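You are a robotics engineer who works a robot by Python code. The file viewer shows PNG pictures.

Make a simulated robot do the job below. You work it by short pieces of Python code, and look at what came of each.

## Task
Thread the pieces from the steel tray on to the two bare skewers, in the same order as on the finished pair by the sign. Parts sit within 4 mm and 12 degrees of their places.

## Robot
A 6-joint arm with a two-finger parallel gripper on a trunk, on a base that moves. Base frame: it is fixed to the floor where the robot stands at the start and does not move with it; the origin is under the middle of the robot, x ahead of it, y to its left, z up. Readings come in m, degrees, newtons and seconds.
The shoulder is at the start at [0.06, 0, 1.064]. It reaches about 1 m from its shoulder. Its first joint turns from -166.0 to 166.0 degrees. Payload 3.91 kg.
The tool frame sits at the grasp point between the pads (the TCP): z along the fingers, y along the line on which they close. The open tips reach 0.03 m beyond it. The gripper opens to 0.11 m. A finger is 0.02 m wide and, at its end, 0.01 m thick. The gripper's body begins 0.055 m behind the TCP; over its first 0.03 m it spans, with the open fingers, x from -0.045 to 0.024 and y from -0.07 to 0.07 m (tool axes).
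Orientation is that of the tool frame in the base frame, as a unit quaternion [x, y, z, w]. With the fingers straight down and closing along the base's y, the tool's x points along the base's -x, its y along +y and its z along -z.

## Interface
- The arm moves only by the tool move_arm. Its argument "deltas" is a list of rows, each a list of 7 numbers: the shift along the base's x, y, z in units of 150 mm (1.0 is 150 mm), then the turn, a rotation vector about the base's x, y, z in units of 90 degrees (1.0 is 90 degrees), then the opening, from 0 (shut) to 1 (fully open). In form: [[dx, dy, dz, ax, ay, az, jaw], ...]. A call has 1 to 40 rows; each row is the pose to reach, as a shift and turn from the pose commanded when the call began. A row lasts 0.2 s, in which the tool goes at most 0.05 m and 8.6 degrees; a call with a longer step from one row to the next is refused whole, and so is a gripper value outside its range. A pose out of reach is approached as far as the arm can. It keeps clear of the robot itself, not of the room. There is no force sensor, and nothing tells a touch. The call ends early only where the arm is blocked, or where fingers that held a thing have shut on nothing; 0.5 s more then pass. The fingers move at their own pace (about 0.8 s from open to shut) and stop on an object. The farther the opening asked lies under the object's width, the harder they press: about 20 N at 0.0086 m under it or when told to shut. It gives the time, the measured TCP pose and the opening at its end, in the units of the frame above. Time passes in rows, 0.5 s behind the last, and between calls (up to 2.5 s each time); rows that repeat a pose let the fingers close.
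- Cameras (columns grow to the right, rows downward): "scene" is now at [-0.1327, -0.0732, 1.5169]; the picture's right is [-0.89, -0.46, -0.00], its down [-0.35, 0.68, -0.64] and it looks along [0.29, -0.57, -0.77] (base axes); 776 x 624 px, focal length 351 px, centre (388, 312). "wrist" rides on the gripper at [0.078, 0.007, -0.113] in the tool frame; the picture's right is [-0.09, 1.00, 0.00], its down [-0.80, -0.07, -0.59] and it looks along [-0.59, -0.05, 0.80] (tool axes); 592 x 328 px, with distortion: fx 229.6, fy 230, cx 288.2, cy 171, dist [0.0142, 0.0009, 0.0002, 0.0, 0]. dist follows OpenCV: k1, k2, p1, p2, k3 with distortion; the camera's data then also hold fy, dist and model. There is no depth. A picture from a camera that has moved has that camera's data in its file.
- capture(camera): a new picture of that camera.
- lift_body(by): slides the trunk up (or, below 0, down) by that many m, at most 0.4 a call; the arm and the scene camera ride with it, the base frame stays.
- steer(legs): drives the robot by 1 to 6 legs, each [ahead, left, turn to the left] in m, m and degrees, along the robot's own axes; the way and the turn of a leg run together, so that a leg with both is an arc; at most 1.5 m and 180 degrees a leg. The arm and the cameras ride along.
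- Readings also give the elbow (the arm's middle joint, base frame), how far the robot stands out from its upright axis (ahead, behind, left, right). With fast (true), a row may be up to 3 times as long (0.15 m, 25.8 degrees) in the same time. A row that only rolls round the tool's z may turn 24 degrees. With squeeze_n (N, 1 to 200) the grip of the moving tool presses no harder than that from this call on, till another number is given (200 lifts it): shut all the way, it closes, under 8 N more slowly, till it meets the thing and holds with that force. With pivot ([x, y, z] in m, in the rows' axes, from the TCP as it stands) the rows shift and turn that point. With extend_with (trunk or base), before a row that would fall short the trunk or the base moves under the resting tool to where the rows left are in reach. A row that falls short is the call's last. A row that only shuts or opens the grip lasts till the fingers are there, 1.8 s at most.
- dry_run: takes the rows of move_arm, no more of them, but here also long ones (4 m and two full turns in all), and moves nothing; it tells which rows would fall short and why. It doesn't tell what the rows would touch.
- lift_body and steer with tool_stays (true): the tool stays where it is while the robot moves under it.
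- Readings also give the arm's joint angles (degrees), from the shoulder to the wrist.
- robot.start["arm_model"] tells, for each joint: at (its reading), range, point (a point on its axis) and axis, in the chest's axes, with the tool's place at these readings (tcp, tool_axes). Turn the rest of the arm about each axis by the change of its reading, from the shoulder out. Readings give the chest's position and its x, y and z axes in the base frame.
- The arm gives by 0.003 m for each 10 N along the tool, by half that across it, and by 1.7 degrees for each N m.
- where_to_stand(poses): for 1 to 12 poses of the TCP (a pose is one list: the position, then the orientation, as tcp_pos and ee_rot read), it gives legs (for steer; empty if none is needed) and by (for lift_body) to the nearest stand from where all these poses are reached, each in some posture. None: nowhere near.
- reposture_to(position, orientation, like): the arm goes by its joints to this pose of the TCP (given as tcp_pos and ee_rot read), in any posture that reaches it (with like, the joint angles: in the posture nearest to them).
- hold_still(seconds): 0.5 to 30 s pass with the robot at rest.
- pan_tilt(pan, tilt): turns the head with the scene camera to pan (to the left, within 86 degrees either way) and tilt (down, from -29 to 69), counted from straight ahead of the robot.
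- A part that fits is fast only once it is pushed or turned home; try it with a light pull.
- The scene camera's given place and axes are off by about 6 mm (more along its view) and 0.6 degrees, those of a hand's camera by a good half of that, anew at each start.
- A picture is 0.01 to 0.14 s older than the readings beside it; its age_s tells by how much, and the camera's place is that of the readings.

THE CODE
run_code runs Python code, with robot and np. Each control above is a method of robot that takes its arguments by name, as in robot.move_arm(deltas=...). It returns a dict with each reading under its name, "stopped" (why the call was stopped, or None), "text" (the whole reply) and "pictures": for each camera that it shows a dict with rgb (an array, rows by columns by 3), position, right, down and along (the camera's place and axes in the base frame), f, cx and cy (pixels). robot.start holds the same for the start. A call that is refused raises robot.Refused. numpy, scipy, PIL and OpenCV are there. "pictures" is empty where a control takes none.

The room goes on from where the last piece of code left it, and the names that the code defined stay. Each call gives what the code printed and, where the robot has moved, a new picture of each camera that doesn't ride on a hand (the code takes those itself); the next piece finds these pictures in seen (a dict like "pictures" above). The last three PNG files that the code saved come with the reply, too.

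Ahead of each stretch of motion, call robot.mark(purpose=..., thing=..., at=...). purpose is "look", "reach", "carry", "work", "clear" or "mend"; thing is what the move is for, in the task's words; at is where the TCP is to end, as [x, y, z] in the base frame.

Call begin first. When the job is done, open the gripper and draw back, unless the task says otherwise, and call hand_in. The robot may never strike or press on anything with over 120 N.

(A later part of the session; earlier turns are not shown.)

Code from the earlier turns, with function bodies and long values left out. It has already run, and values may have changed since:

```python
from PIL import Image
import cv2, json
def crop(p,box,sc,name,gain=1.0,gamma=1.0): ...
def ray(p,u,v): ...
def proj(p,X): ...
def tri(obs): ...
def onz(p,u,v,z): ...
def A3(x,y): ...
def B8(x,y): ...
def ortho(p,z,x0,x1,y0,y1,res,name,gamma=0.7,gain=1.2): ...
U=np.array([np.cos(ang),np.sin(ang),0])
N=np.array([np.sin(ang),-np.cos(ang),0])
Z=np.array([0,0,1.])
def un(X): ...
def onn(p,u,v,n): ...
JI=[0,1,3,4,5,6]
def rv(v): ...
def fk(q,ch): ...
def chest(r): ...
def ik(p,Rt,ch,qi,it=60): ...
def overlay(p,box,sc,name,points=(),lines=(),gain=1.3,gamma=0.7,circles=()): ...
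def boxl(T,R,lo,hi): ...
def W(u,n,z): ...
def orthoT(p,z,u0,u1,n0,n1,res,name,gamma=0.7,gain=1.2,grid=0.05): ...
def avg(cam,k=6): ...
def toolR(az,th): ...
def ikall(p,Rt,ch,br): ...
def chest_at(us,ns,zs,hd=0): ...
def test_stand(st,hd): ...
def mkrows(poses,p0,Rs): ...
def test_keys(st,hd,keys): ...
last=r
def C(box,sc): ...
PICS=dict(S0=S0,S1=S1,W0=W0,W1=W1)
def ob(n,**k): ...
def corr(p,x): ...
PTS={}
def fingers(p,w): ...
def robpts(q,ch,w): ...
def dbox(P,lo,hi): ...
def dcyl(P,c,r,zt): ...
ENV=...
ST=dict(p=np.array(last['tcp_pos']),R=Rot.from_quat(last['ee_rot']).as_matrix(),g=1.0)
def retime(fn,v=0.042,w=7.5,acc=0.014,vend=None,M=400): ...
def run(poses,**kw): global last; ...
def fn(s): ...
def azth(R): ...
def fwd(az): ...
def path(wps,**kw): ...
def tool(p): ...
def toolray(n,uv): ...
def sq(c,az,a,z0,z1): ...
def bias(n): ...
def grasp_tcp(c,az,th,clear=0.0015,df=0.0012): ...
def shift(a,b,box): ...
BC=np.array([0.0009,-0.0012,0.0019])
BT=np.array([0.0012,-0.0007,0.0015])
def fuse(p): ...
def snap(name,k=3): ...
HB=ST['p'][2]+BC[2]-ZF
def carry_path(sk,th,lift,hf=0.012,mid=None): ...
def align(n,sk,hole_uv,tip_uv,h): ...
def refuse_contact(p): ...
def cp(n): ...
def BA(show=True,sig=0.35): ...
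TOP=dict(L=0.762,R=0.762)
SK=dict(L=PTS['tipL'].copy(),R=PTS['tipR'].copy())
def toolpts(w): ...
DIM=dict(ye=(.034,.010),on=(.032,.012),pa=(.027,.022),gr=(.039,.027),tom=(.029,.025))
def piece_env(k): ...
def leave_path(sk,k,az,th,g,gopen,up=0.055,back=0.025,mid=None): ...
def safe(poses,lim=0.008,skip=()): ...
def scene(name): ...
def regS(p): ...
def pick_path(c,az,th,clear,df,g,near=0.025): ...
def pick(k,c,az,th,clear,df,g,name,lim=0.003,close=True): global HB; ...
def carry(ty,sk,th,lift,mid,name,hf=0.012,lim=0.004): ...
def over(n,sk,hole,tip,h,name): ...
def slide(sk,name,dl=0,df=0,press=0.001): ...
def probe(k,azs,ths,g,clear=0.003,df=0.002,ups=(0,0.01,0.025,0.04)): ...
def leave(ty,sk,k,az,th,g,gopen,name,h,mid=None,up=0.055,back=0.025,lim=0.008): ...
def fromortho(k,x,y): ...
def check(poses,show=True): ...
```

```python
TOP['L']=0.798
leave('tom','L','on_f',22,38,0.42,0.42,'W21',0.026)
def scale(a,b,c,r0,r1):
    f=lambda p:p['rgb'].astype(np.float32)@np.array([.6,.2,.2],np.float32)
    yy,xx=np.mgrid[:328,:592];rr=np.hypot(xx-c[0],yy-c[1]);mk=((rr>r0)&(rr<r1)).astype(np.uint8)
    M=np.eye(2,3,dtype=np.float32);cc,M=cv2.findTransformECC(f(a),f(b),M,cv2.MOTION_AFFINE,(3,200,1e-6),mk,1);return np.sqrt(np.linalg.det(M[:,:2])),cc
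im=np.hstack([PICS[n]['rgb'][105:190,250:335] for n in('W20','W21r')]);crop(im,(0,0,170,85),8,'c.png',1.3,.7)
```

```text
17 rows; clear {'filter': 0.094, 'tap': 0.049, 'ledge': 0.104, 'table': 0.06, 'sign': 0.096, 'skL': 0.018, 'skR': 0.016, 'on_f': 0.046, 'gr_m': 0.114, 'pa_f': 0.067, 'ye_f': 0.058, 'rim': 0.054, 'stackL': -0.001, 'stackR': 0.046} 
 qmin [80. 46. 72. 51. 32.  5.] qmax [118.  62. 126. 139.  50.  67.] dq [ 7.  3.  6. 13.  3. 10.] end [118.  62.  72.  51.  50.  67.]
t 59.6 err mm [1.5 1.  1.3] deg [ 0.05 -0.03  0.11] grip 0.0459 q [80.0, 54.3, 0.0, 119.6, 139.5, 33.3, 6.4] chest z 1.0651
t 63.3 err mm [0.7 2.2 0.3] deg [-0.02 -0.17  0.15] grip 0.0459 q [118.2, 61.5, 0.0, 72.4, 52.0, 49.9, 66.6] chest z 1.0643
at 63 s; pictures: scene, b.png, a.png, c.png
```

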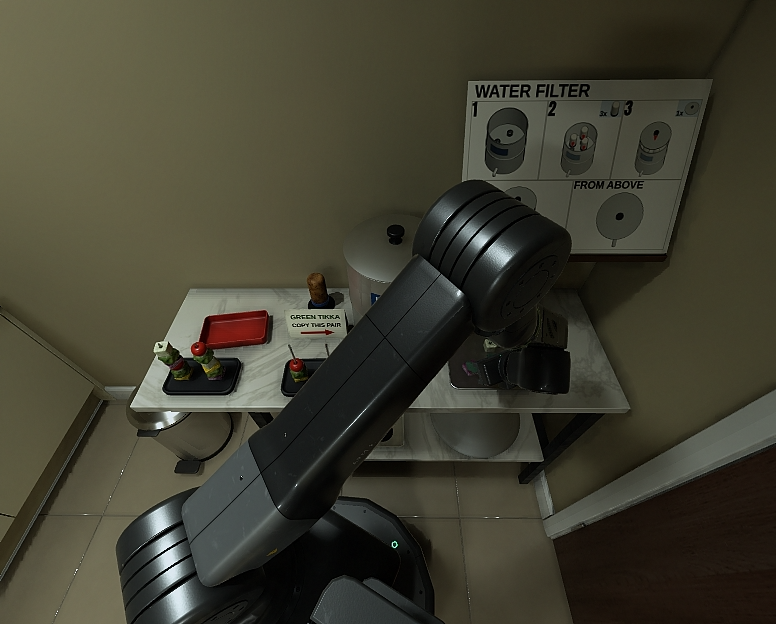

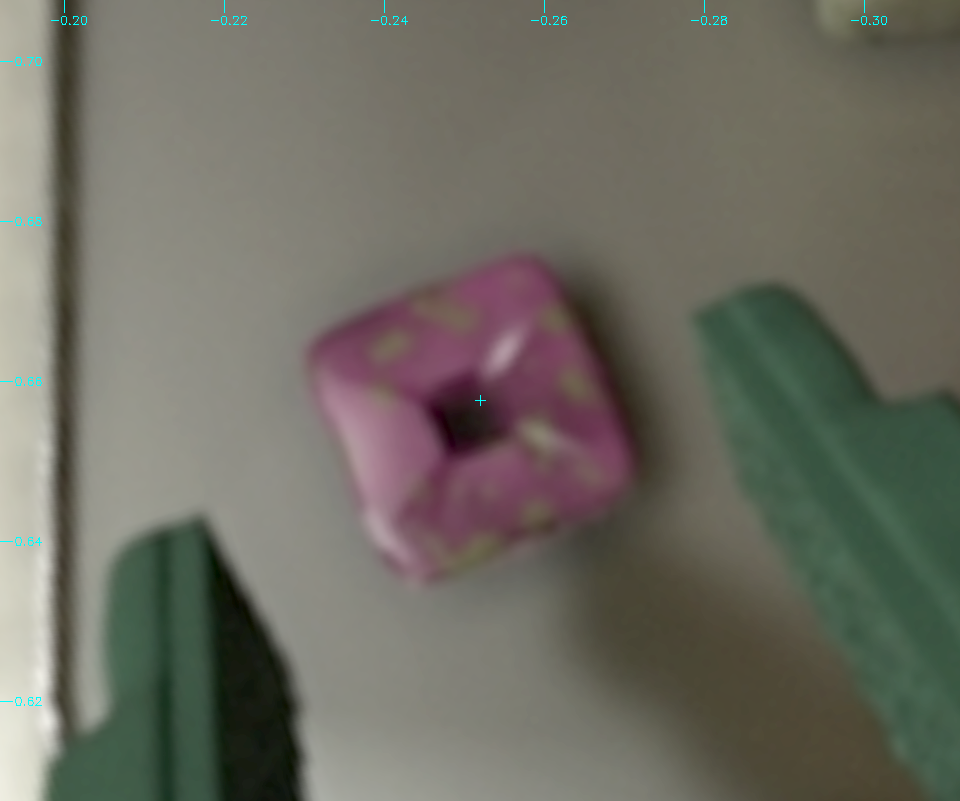

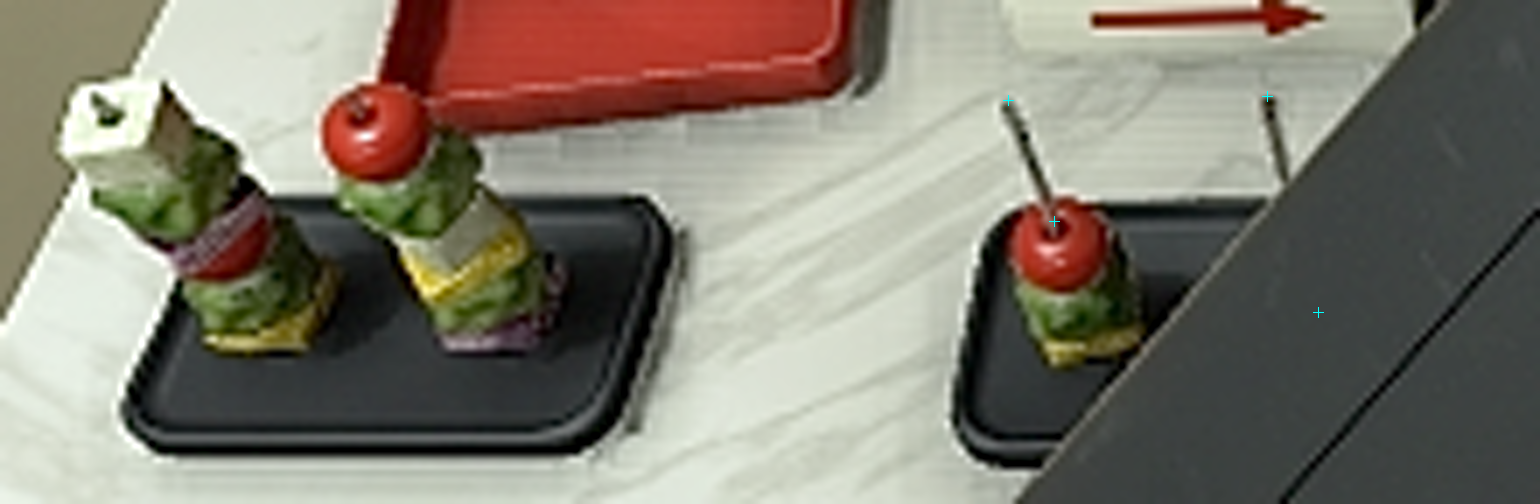

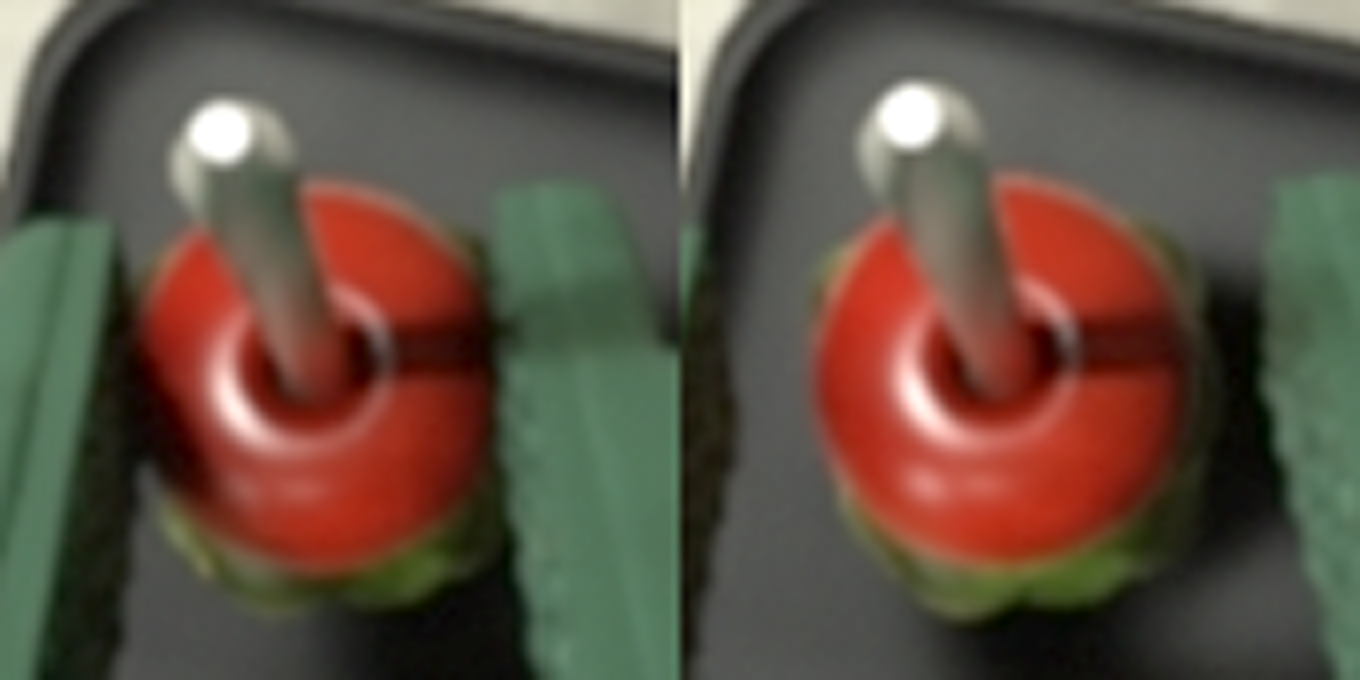

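```python
def local(n):
    "where the hand really was, less where I took it to be"
    d=tool(PICS[n])[0]-PICS[n]['pc']-BC;d[2]=0;return d
print(local('W21'))
if pick('on_f',fromortho('on_f',471,416)-0.6*local('W21'),24,38,.002,.0012,0.42,'W22',lim=0.002) and abs(last['grip_width']-0.032)<0.003:
    crop(PICS['W22'],(190,60,400,220),4,'c.png',1.3,.7)
    carry('on','L',38,0.035,[(W(-0.215,0.63,0.855),24,38,0)],'W23',hf=0.0115)
```

```text
[0.0006 0.0015 0.    ]
7 rows; clear {'filter': 0.104, 'ledge': 0.1, 'table': 0.007, 'tom_b': 0.1, 'on_f': 0.007, 'gr_m': 0.089, 'pa_f': 0.031, 'ye_f': 0.033, 'rim': 0.018} 
 qmin [116.  62.  68.  52.  48.  64.] qmax [118.  68.  72.  54.  50.  67.] dq [1. 2. 1. 1. 1. 1.] end [116.  68.  68.  54.  48.  64.]
t 66.3 err mm [-0.7  0.   1.6] deg [-0.11 -0.07  0.11] grip 0.0337 q [116.0, 68.4, 0.0, 68.3, 53.9, 48.1, 63.6] chest z 1.0643
17 rows; clear {'filter': 0.065, 'tap': 0.067, 'ledge': 0.088, 'table': 0.013, 'skL': 0.032, 'skR': 0.028, 'tom_b': 0.103, 'gr_m': 0.095, 'pa_f': 0.038, 'ye_f': 0.041, 'rim': 0.027, 'stackL': 0.085} 
 qmin [75. 29. 68. 52. 19. 52.] qmax [116.  68. 121. 103.  50.  67.] dq [6. 5. 6. 7. 4. 4.] end [ 75.  29. 121. 103.  19.  52.]
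t 70.4 err mm [0.4 0.7 0.8] deg [-0.14  0.08  0.04] grip 0.0333 q [76.1, 29.2, 0.0, 121.7, 103.8, 19.0, 49.8] chest z 1.0651
tip expected [[388. 282.]]
at 70 s; pictures: scene, c.png, b.png, a.png
```

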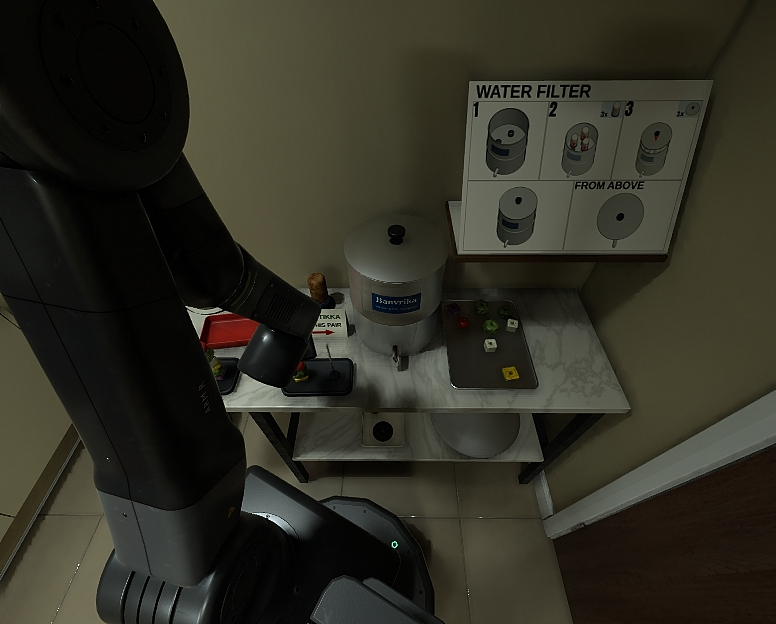

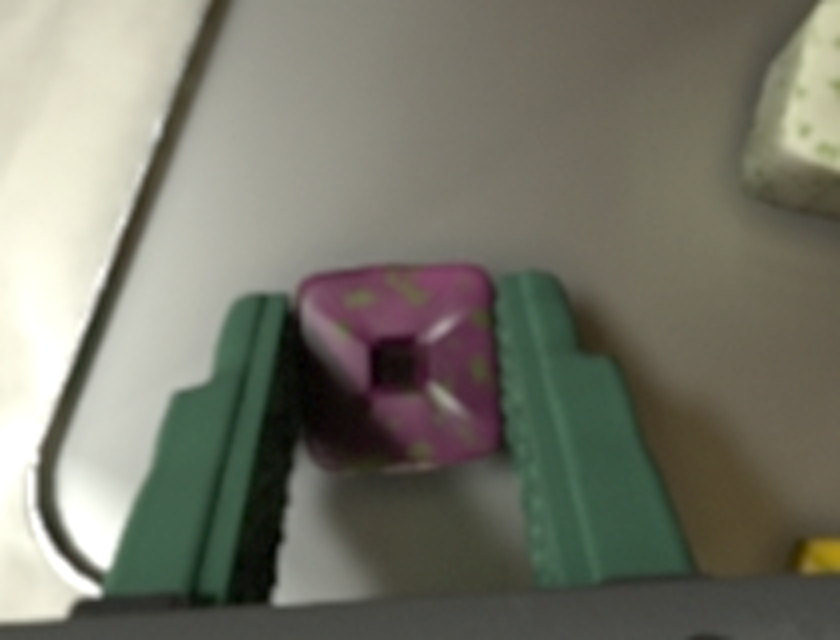

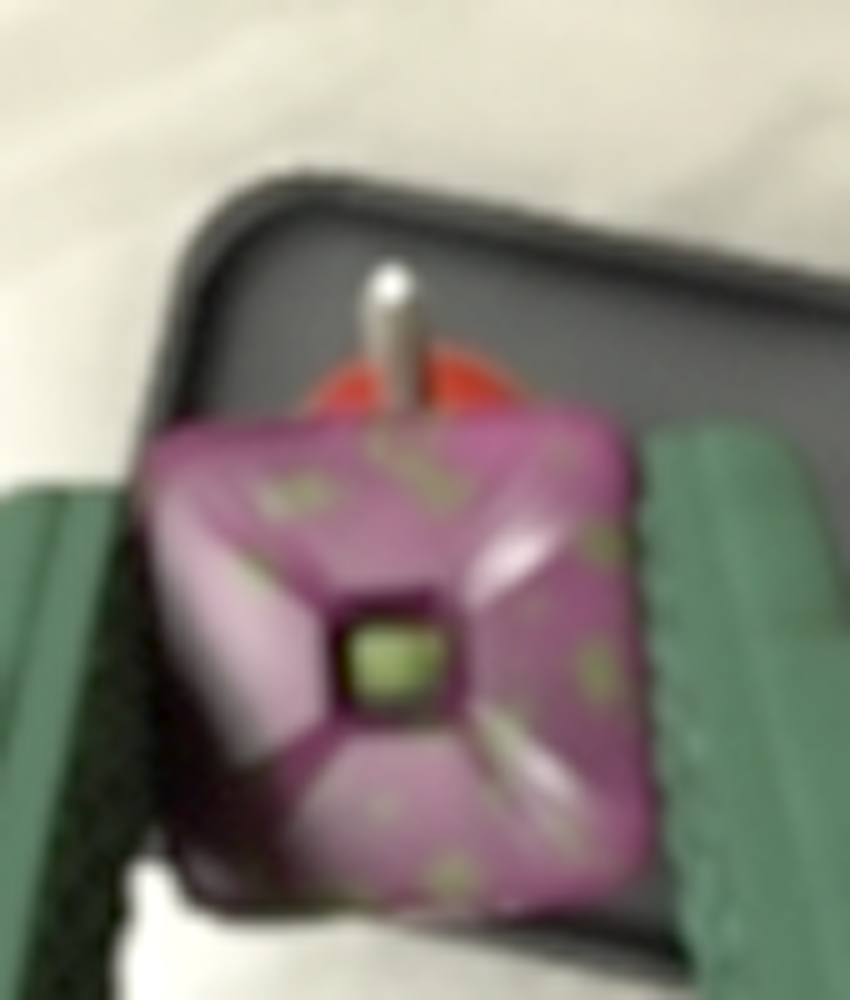

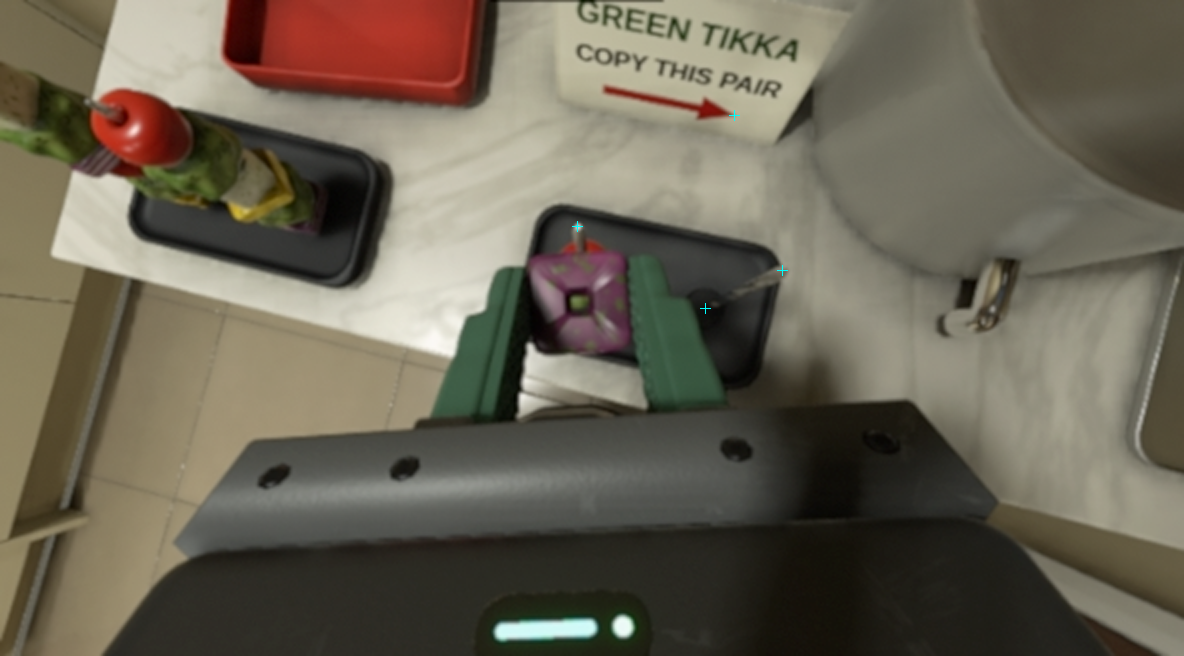

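```python
over('W23','L',(397,663),(390,284),0.006,'W24')
```

```text
hole f,left 12.2 -0.2 tip [0.1709 0.6298 0.894 ] dev [-0.2 -0.1  0. ]
t 71.9 err mm [0.9 0.7 0.4] deg [-0.14  0.08  0.04] grip 0.0333 q [73.1, 32.4, 0.0, 117.5, 104.6, 17.3, 51.8] chest z 1.0651
tip should show at [[404. 678.]]
at 72 s; pictures: scene, b.png
```

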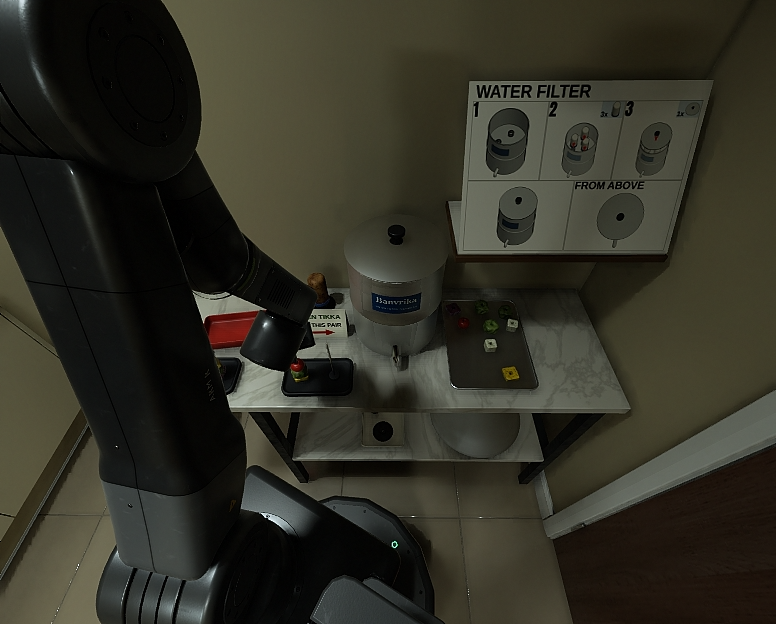

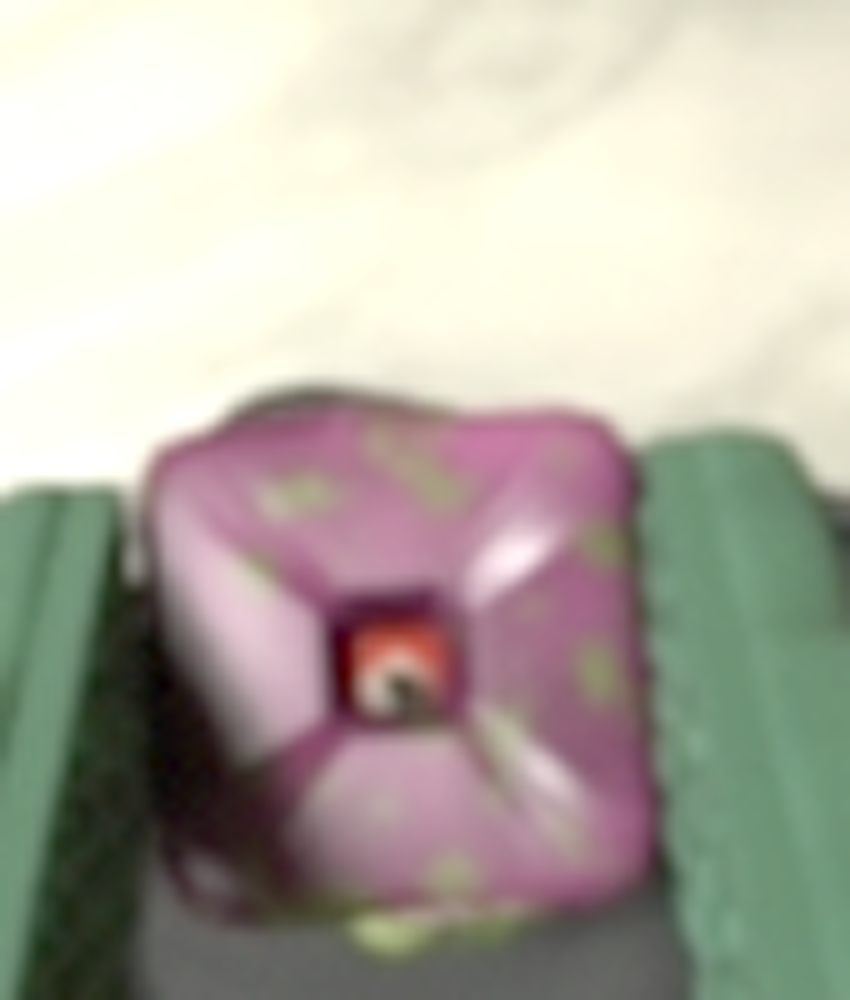

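```python
slide('L','W25',dl=0.0003,df=-0.0003,press=0.003)
```

```text
12 rows; clear {'table': 0.081, 'sign': 0.1, 'skL': 0.01, 'skR': 0.02, 'stackL': -0.001, 'stackR': 0.069} 
 qmin [ 73.  32. 117. 105.  17.  13.] qmax [ 79.  50. 119. 135.  29.  52.] dq [1. 3. 0. 5. 2. 7.] end [ 79.  50. 119. 135.  29.  13.]
t 74.4 err mm [0.4 0.6 2. ] deg [-0.22  0.08 -0.14] grip 0.0333 q [79.4, 49.6, 0.0, 120.0, 136.1, 30.0, 11.3] chest z 1.0652
underside z 0.8225554217067279 expected 0.8240000000000001
at 74 s; pictures: scene, b.png
```

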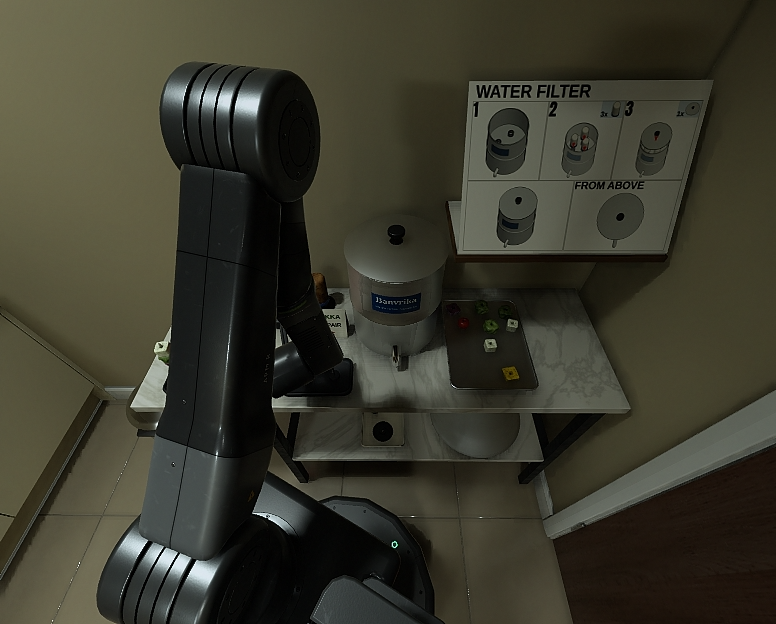

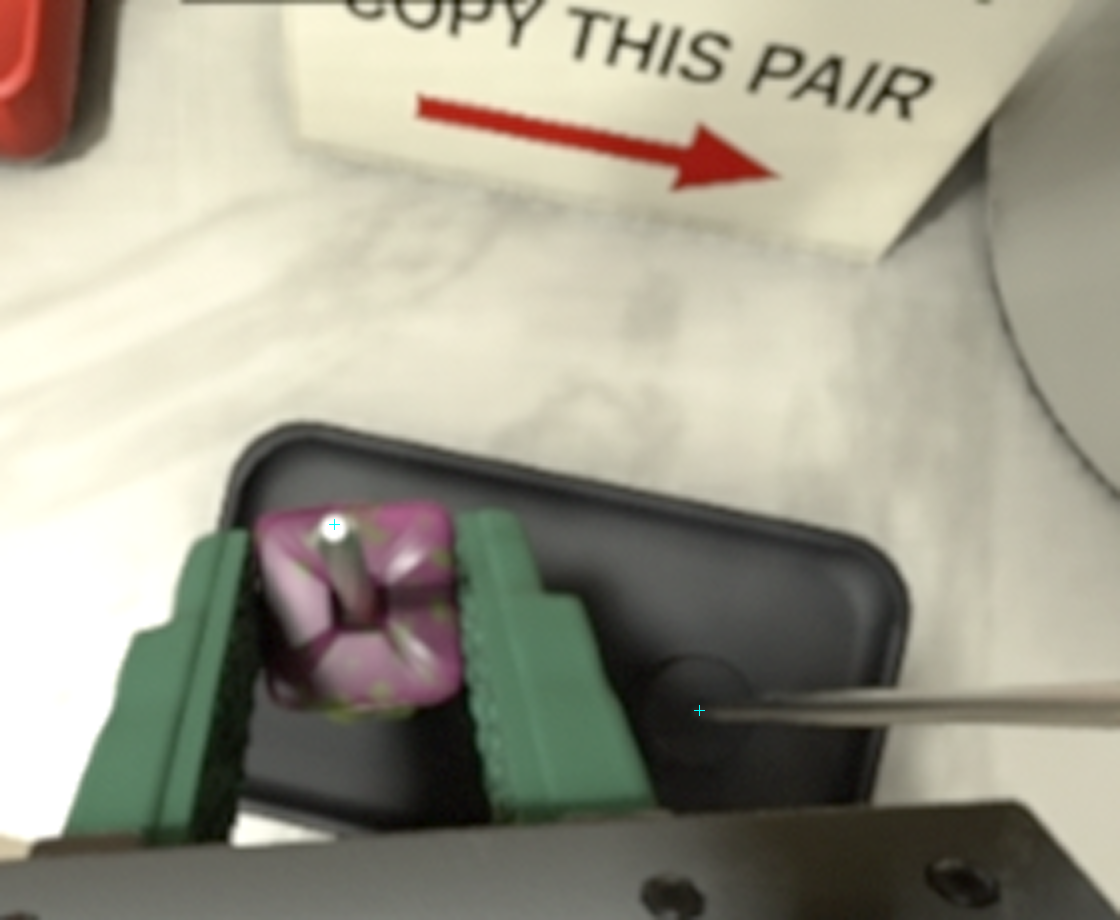

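```python
def camz(a,b):
    "how far the camera sank from picture a to b, from the scale of the table round the stand"
    f=lambda p:cv2.cvtColor(PICS[p]['rgb'],cv2.COLOR_RGB2GRAY).astype(np.float32)
    mk=np.zeros((328,592),np.uint8);mk[8:190,20:480]=1;mk[100:,205:375]=0;mk[160:190,370:]=0;mk[:,:150]=0;mk[:,440:]=0
    M=np.eye(2,3,dtype=np.float32);cc,M=cv2.findTransformECC(f(a),f(b),M,cv2.MOTION_AFFINE,(3,200,1e-7),mk,1)
    return (M[0,0]-1)*(PICS[a]['position'][2]-0.755)*1e3,cc
robot.mark(purpose='work',thing='onion piece pressed home on the left skewer',at=list(map(float,ST['p']-Z*0.0025)))
run([(ST['p']-Z*0.0013,ST['R'],0),(ST['p']-Z*0.0025,ST['R'],0)]);refuse_contact(snap('W26'))
print('underside z',last['tcp_pos'][2]+BT[2]-HB,camz('W25','W26'),camz('W20','W21r'),camz('W15','W16r'),camz('W9','W10'))
im=np.hstack([PICS[n]['rgb'][105:190,250:335] for n in('W25','W26')]);crop(im,(0,0,170,85),8,'c.png',1.3,.7)
```

```text
t 75.0 err mm [0.3 0.7 4.3] deg [-0.37  0.04 -0.15] grip 0.0337 q [79.5, 49.8, 0.0, 120.1, 136.5, 30.5, 10.9] chest z 1.0653
underside z 0.8223554217067279 (np.float64(-0.2738734895399664), 0.9991633329562193) (np.float64(1.9749615487694205), 0.9988806555939449) (np.float64(0.3556343448205604), 0.9964671632052196) (np.float64(9.191993012702653), 0.9912209518147208)
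at 75 s; pictures: scene, c.png
```

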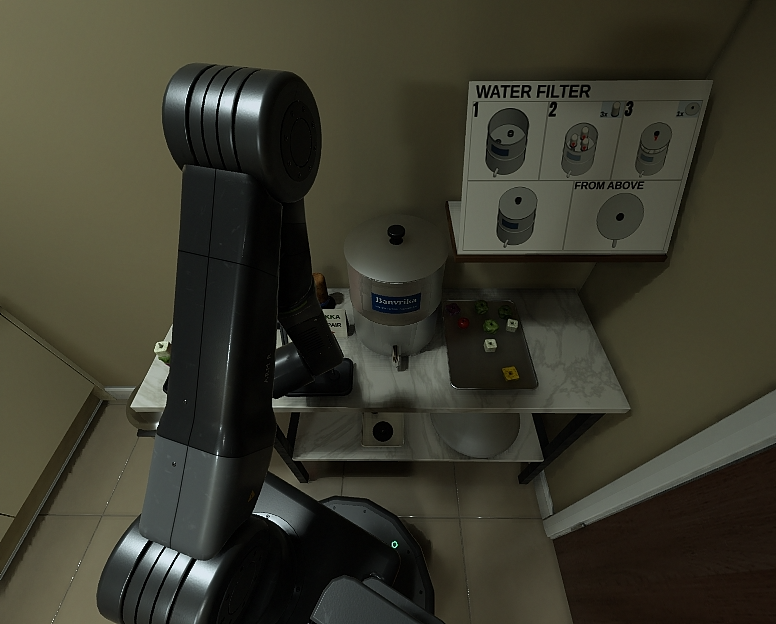

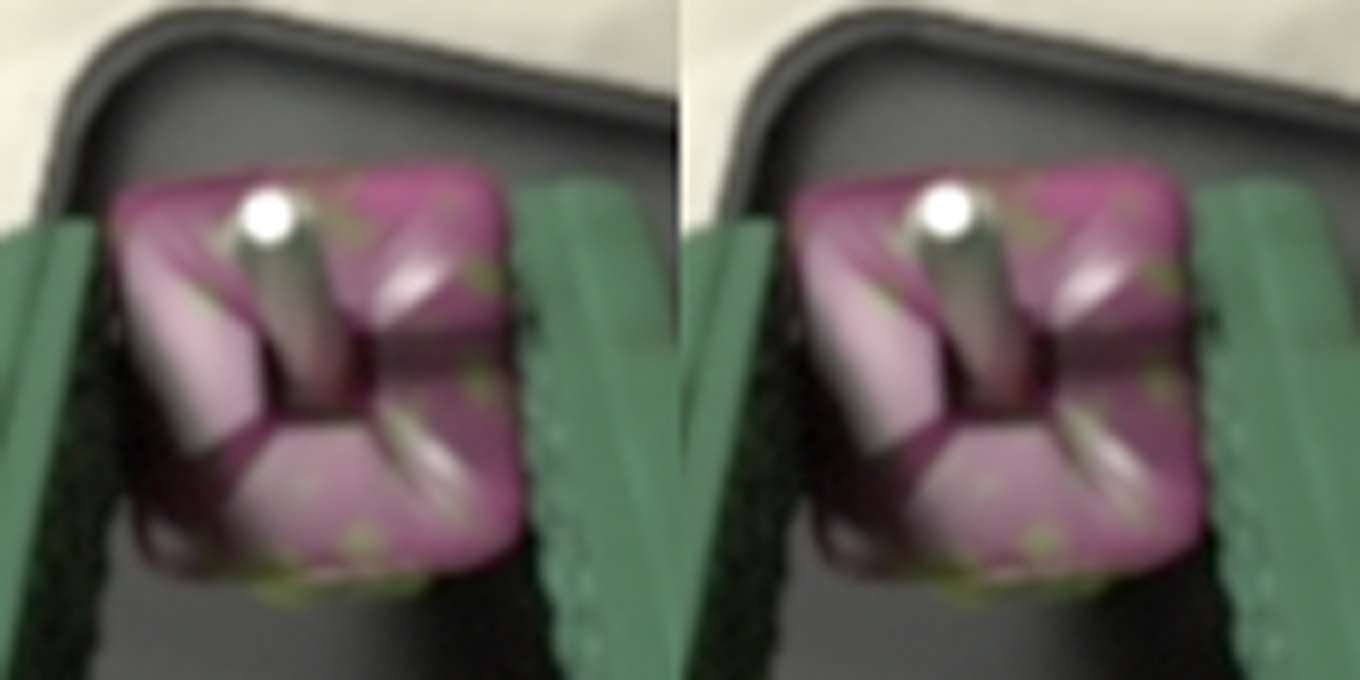

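```python
robot.mark(purpose='work',thing='light pull on the onion piece on the left skewer',at=list(map(float,ST['p']+Z*0.006)))
run([(ST['p']+Z*0.003,ST['R'],0),(ST['p']+Z*0.005,ST['R'],0),(ST['p']+Z*0.006,ST['R'],0)]);refuse_contact(snap('W27'))
print('underside z',last['tcp_pos'][2]+BT[2]-HB,camz('W26','W27'))
im=np.hstack([PICS[n]['rgb'][105:190,250:335] for n in('W26','W27')]);crop(im,(0,0,170,85),8,'c.png',1.3,.7)
```

```text
t 75.9 err mm [-0.2  1.4  0.7] deg [-0.16  0.18 -0.16] grip 0.0338 q [79.3, 49.1, 0.0, 120.2, 135.9, 29.7, 11.7] chest z 1.0654
underside z 0.8247554217067279 (np.float64(-2.030562975084227), 0.9986081619723812)
at 76 s; pictures: scene, c.png
```

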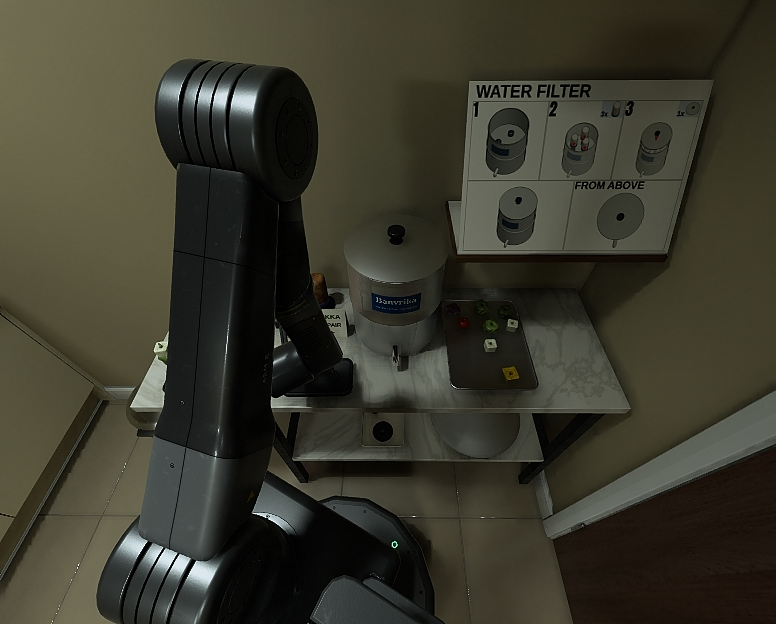

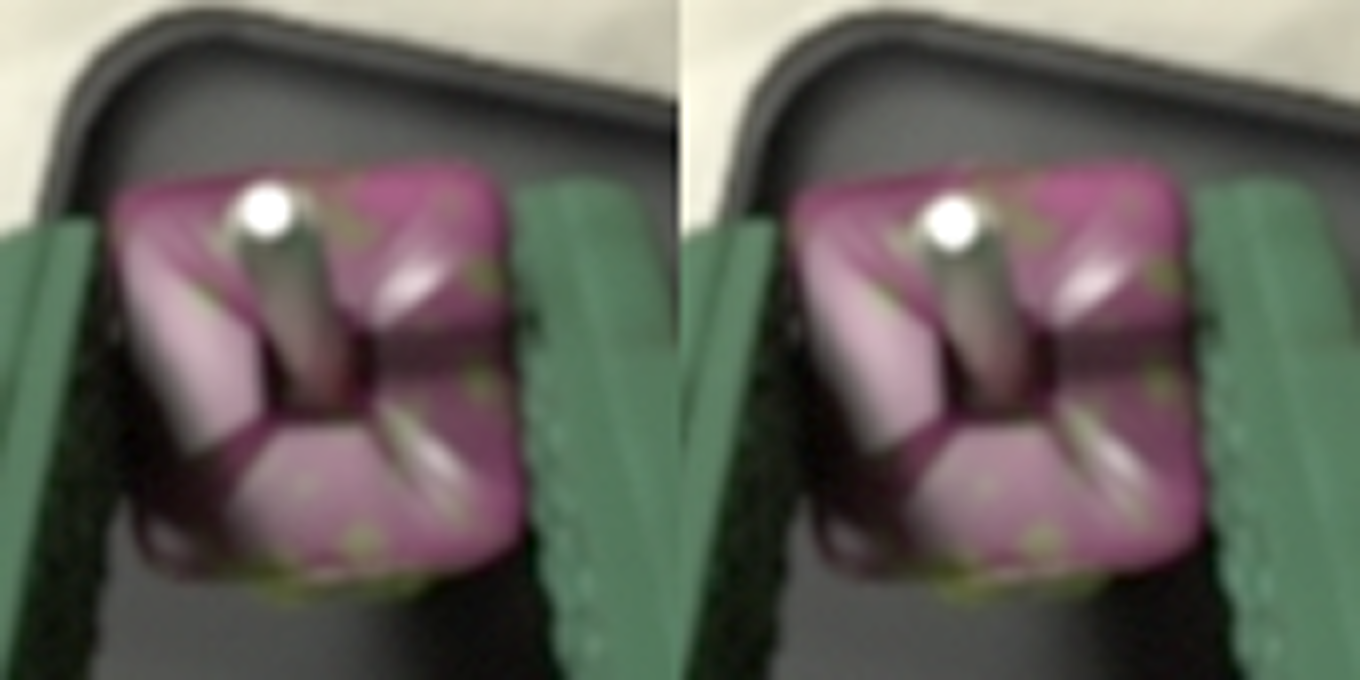

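```python
robot.mark(purpose='work',thing='onion piece pressed home on the left skewer',at=list(map(float,ST['p']-Z*0.0035)))
run([(ST['p']-Z*0.002,ST['R'],0),(ST['p']-Z*0.0035,ST['R'],0)])
print('underside z',last['tcp_pos'][2]+BT[2]-HB)
TOP['L']=0.8225
probe('gr_m',(-15,0,15,30,45),(38,44),0.46)
probe('pa_f',(3,),(38,),0.38)
for i,n in enumerate(('W3','W4','W11')):
    c=un(PTS['gr_m']);globals()['im%d'%i]=orthoT(cp(n),c[2],c[0]-.03,c[0]+.03,c[1]-.03,c[1]+.03,.000125,None,.6,1.8,grid=0)
Image.fromarray(np.hstack([im0,im1,im2])).save('a.png')
```

```text
t 76.6 err mm [1.3 1.6 1.4] deg [-0.34 -0.05  0.05] grip 0.0338 q [79.6, 49.7, 0.0, 120.2, 136.2, 30.4, 11.1] chest z 1.0655
underside z 0.8219554217067279
-15 38 [105.  72.  57.  48.  22. 113.] 0.0 {'ledge': -0.0057, 'tom_b': 0.0167, 'gr_b1': 0.0327, 'gr_b2': 0.0309, 'pa_b': 0.0046, 'pa_f': 0.0226}
0 38 [108.  74.  52.  49.  35.  99.] 0.0 {'ledge': -0.0003, 'tom_b': 0.0193, 'gr_b2': 0.0223, 'pa_b': 0.0054, 'pa_f': 0.0233}
15 38 [110.  77.  45.  46.  48.  89.] 0.0 {'ledge': -0.0036, 'tom_b': 0.0214, 'gr_b2': 0.0164, 'pa_b': -0.0001, 'pa_f': 0.0181}
30 38 [111.  81.  35.  43.  62.  82.] 0.0 {'ledge': -0.0155, 'tom_b': 0.0253, 'gr_b2': 0.0151, 'pa_b': -0.0003, 'pa_f': 0.0102}
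45 38 [111.  86.  24.  39.  76.  75.] 0.0 {'ledge': -0.0327, 'tom_b': 0.0328, 'gr_b1': 0.0279, 'gr_b2': 0.0113, 'pa_b': 0.004, 'pa_f': 0.0047}
-15 44 [108.  73.  58.  67.  22.  92.] 0.0 {'ledge': 0.0179, 'tom_b': 0.0167, 'gr_b1': 0.0341, 'gr_b2': 0.0323, 'pa_b': 0.0046, 'pa_f': 0.0156}
0 44 [110.  75.  53.  61.  36.  86.] 0.0 {'ledge': 0.0235, 'tom_b': 0.0205, 'gr_b2': 0.0236, 'pa_b': 0.0054, 'pa_f': 0.0173}
15 44 [112.  78.  45.  55.  50.  82.] 0.0 {'ledge': 0.0187, 'tom_b': 0.0221, 'gr_b2': 0.0174, 'pa_b': 0.0006, 'pa_f': 0.0144, 'rim': 0.0337}
30 44 [112.  82.  35.  49.  64.  77.] 0.0 {'ledge': 0.005, 'tom_b': 0.0265, 'gr_b2': 0.0154, 'pa_b': -0.0015, 'pa_f': 0.0075, 'rim': 0.0319}
45 44 [112.  88.  22.  45.  79.  73.] 0.0 {'ledge': -0.0145, 'tom_b': 0.0341, 'gr_b1': 0.0293, 'gr_b2': 0.0119, 'pa_b': 0.0013, 'pa_f': 0.0022, 'ye_f': 0.035, 'rim': 0.0319}
3 38 [112.  71.  61.  55.  36.  85.] 0.0 {'gr_m': 0.0271, 'ye_f': 0.0344}
at 77 s; pictures: scene, a.png
```

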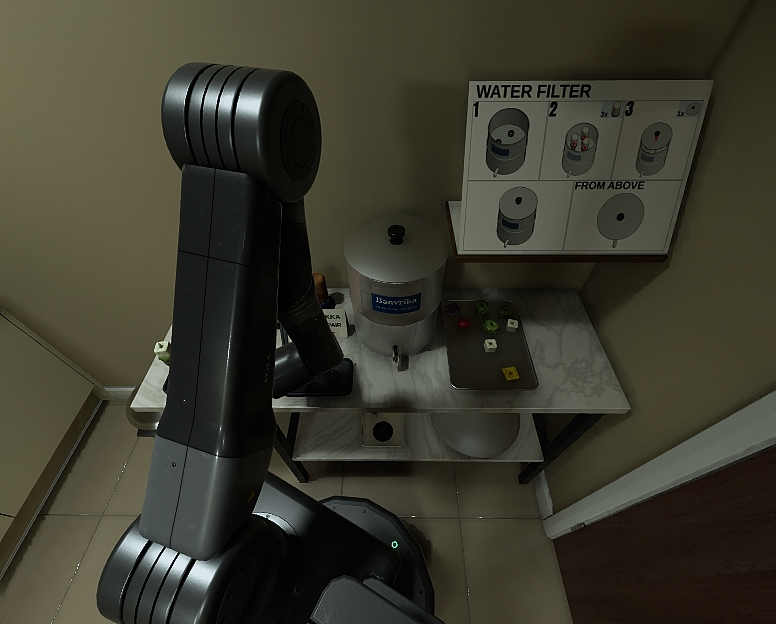

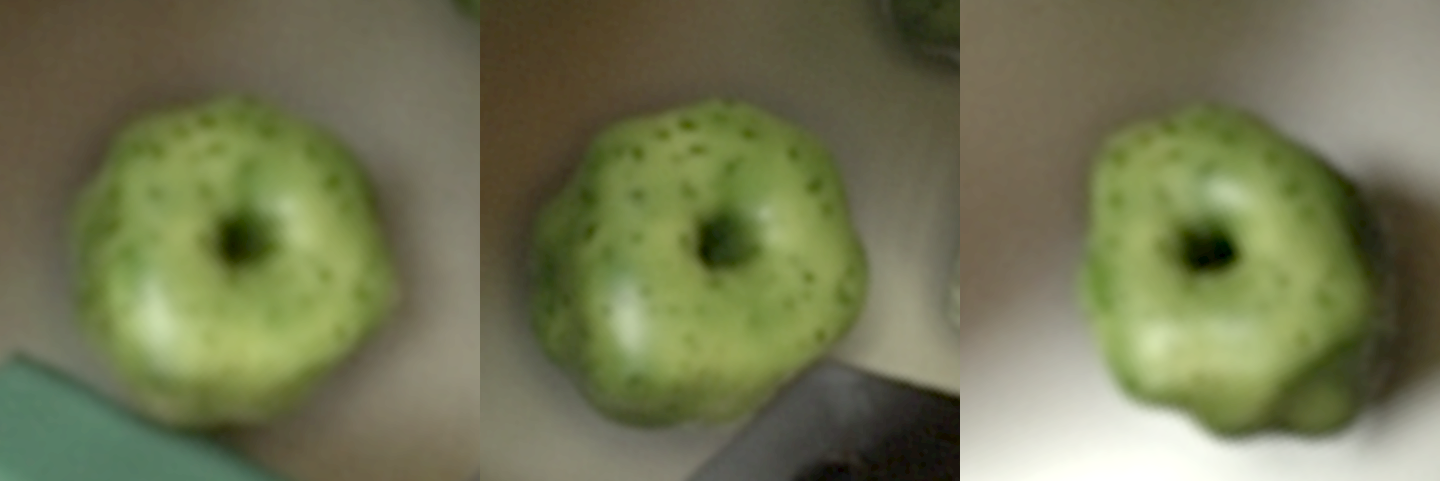

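```python
DIM['gr']=(.038,.026);DIM['on']=(.034,.012);DIM['tom']=(.03,.025)
sv={k:ENV.pop(k) for k in('gr_m','pa_f')}
print('on_b');probe('on_b',(24.5,),(44,47,50,53),0.42,.002,.0012,ups=(0,0.01,0.02))
print('gr_b1');probe('gr_b1',(-15,0,15),(44,48),0.45,ups=(0,0.01,0.03))
print('gr_b2');probe('gr_b2',(-15,0),(44,48),0.45,ups=(0,0.01,0.03))
print('pa_b');probe('pa_b',(-17,),(40,44),0.38,ups=(0,0.01,0.03))
print('tom_b');probe('tom_b',(0,10,20),(42,46),0.38,ups=(0,0.01,0.03))
ENV.update(sv)
ch=chest(last)
for sk,az,th in(('L',18,44),('L',22,44),('R',18,50),('R',18,44),('R',12,44),('R',12,38)):
    for z in(0.93,0.85,0.787):
        p=SK[sk]-fwd(az)*0.014;p[2]=z
        q,e=ikall(p,toolR(az,th),ch,(110,30,40));P=robpts(q,ch,.05);Pn=np.c_[P[:,:3]@U,P[:,:3]@N,P[:,2]]
        print(sk,az,th,z,q[JI].round(),{n:round(float((f(Pn)-P[:,3]).min()),3) for n,f in ENV.items() if n in('table','tap','filter','skL','skR')}, round(float((dcyl(Pn,un(SK['L']),.024,.885)-P[:,3]).min()),3))
```

```text
on_b
24.5 44 [103.  78.  45.  55.  50.  81.] 0.0 {'filter': 0.0172, 'ledge': -0.0262, 'tom_b': 0.0151, 'gr_b1': 0.0145, 'rim': -0.002}
24.5 47 [104.  79.  45.  59.  51.  78.] 0.0 {'filter': 0.0193, 'ledge': -0.016, 'tom_b': 0.0142, 'gr_b1': 0.0144, 'rim': -0.002}
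24.5 50 [105.  79.  45.  63.  52.  74.] 0.0 {'filter': 0.021, 'ledge': -0.0054, 'tom_b': 0.0145, 'gr_b1': 0.0144, 'rim': -0.002}
24.5 53 [106.  80.  45.  67.  53.  71.] 0.0 {'filter': 0.0214, 'ledge': 0.0054, 'tom_b': 0.0137, 'gr_b1': 0.0144, 'rim': -0.002}
gr_b1
-15 44 [101.  76.  50.  53.  20. 111.] 0.0 {'filter': 0.021, 'ledge': -0.0284, 'on_b': 0.0162, 'tom_b': 0.0109, 'gr_b2': 0.0049, 'pa_b': 0.0321, 'rim': 0.0149}
0 44 [104.  78.  44.  54.  34.  98.] 0.0 {'ledge': -0.0211, 'on_b': 0.018, 'tom_b': 0.0158, 'gr_b2': 0.0017, 'pa_b': 0.017, 'rim': 0.0208}
15 44 [106.  82.  36.  51.  49.  91.] 0.0 {'ledge': -0.0234, 'on_b': 0.0245, 'tom_b': 0.0192, 'gr_b2': -0.0005, 'pa_b': 0.0139, 'rim': 0.0149}
-15 48 [103.  76.  51.  68.  20.  96.] 0.0 {'ledge': -0.014, 'on_b': 0.0153, 'tom_b': 0.0051, 'gr_b2': 0.0053, 'pa_b': 0.0316, 'rim': 0.0158}
0 48 [106.  78.  45.  63.  34.  90.] 0.0 {'ledge': -0.008, 'on_b': 0.0179, 'tom_b': 0.0144, 'gr_b2': 0.0016, 'pa_b': 0.0143, 'rim': 0.0222}
15 48 [108.  82.  36.  57.  50.  86.] 0.0 {'ledge': -0.0098, 'on_b': 0.0245, 'tom_b': 0.0182, 'gr_b2': -0.0014, 'pa_b': 0.0081, 'rim': 0.0158}
gr_b2
-15 44 [106.  79.  43.  49.  26. 113.] 0.0 {'ledge': -0.0122, 'gr_b1': 0.0059, 'pa_b': 0.0073, 'rim': 0.0039}
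0 44 [109.  82.  35.  50.  41. 101.] 0.0 {'ledge': -0.0128, 'gr_b1': 0.0094, 'pa_b': 0.012, 'rim': 0.0021}
-15 48 [107.  79.  44.  60.  25. 101.] 0.0 {'ledge': -0.0024, 'gr_b1': 0.0066, 'pa_b': 0.0051, 'rim': 0.0039}
0 48 [110.  82.  36.  57.  40.  94.] 0.0 {'ledge': 0.0007, 'gr_b1': 0.0096, 'pa_b': 0.0096, 'rim': 0.0021}
pa_b
-17 40 [108.  76.  48.  44.  26. 116.] 0.0 {'ledge': -0.0002, 'gr_b2': 0.0095, 'rim': -0.0006}
-17 44 [110.  76.  49.  56.  25. 105.] 0.0 {'ledge': 0.0141, 'gr_b2': 0.0105, 'rim': -0.0006}
tom_b
0 42 [104.  71.  62.  65.  29.  85.] 0.0 {'filter': 0.0255, 'ledge': 0.0066, 'on_b': 0.0212, 'gr_b1': 0.0344, 'rim': 0.0159}
10 42 [106.  73.  58.  60.  38.  82.] 0.0 {'filter': 0.0348, 'ledge': 0.0047, 'on_b': 0.0255, 'gr_b1': 0.0315, 'rim': 0.0163}
20 42 [107.  74.  53.  56.  47.  78.] 0.0 {'ledge': -0.0007, 'on_b': 0.0292, 'gr_b1': 0.0302, 'rim': 0.0171}
0 46 [106.  72.  62.  75.  31.  75.] 0.0 {'filter': 0.0274, 'ledge': 0.0248, 'on_b': 0.0223, 'rim': 0.0159}
10 46 [107.  73.  58.  67.  39.  74.] 0.0 {'ledge': 0.0214, 'on_b': 0.0266, 'gr_b1': 0.0322, 'rim': 0.0164}
20 46 [108.  75.  53.  61.  48.  73.] 0.0 {'ledge': 0.0148, 'on_b': 0.0303, 'gr_b1': 0.0306, 'rim': 0.0174}
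L 18 44 0.93 [ 78.  34. 121. 121.  26.  31.] {'filter': 0.136, 'tap': 0.188, 'table': 0.163, 'skL': 0.023, 'skR': 0.039} 0.02
L 18 44 0.85 [ 82.  53. 122. 140.  40.   4.] {'filter': 0.136, 'tap': 0.156, 'table': 0.083, 'skL': 0.021, 'skR': 0.022} 0.0
L 18 44 0.787 [ 83.  66. 119. 145.  49.  -5.] {'filter': 0.136, 'tap': 0.149, 'table': 0.02, 'skL': 0.021, 'skR': 0.02} 0.0
L 22 44 0.93 [ 79.  34. 120. 113.  27.  36.] {'filter': 0.135, 'tap': 0.182, 'table': 0.163, 'skL': 0.023, 'skR': 0.039} 0.02
L 22 44 0.85 [ 83.  53. 120. 133.  39.   8.] {'filter': 0.135, 'tap': 0.149, 'table': 0.083, 'skL': 0.021, 'skR': 0.019} 0.0
L 22 44 0.787 [ 84.  66. 118. 139.  47.  -3.] {'filter': 0.135, 'tap': 0.145, 'table': 0.02, 'skL': 0.021, 'skR': 0.016} 0.0
R 18 50 0.93 [ 94.  38. 118. 109.  38.  30.] {'filter': 0.079, 'tap': 0.124, 'table': 0.165, 'skL': 0.047, 'skR': 0.023} 0.032
R 18 50 0.85 [ 97.  55. 117. 123.  46.   8.] {'filter': 0.079, 'tap': 0.088, 'table': 0.085, 'skL': 0.041, 'skR': 0.02} 0.019
R 18 50 0.787 [ 98.  68. 114. 128.  51.  -2.] {'filter': 0.079, 'tap': 0.075, 'table': 0.022, 'skL': 0.041, 'skR': 0.02} 0.019
R 18 44 0.93 [ 89.  35. 116.  99.  30.  44.] {'filter': 0.079, 'tap': 0.123, 'table': 0.163, 'skL': 0.047, 'skR': 0.023} 0.032
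R 18 44 0.85 [ 94.  52. 116. 119.  37.  16.] {'filter': 0.079, 'tap': 0.088, 'table': 0.083, 'skL': 0.041, 'skR': 0.02} 0.019
R 18 44 0.787 [ 95.  64. 114. 128.  43.   3.] {'filter': 0.079, 'tap': 0.075, 'table': 0.02, 'skL': 0.041, 'skR': 0.02} 0.019
R 12 44 0.93 [ 89.  34. 118. 110.  27.  39.] {'filter': 0.081, 'tap': 0.122, 'table': 0.163, 'skL': 0.046, 'skR': 0.023} 0.031
R 12 44 0.85 [ 93.  52. 119. 130.  38.  10.] {'filter': 0.081, 'tap': 0.089, 'table': 0.083, 'skL': 0.039, 'skR': 0.021} 0.017
R 12 44 0.787 [ 95.  65. 116. 137.  45.  -1.] {'filter': 0.081, 'tap': 0.079, 'table': 0.02, 'skL': 0.039, 'skR': 0.021} 0.017
R 12 38 0.93 [ 83.  32. 115.  92.  19.  62.] {'filter': 0.082, 'tap': 0.121, 'table': 0.162, 'skL': 0.046, 'skR': 0.022} 0.031
R 12 38 0.85 [ 90.  49. 116. 124.  28.  20.] {'filter': 0.082, 'tap': 0.089, 'table': 0.082, 'skL': 0.039, 'skR': 0.021} 0.017
R 12 38 0.787 [ 92.  62. 115. 136.  36.   4.] {'filter': 0.082, 'tap': 0.078, 'table': 0.019, 'skL': 0.039, 'skR': 0.021} 0.017
at 77 s; pictures: none, as the robot has not moved
```

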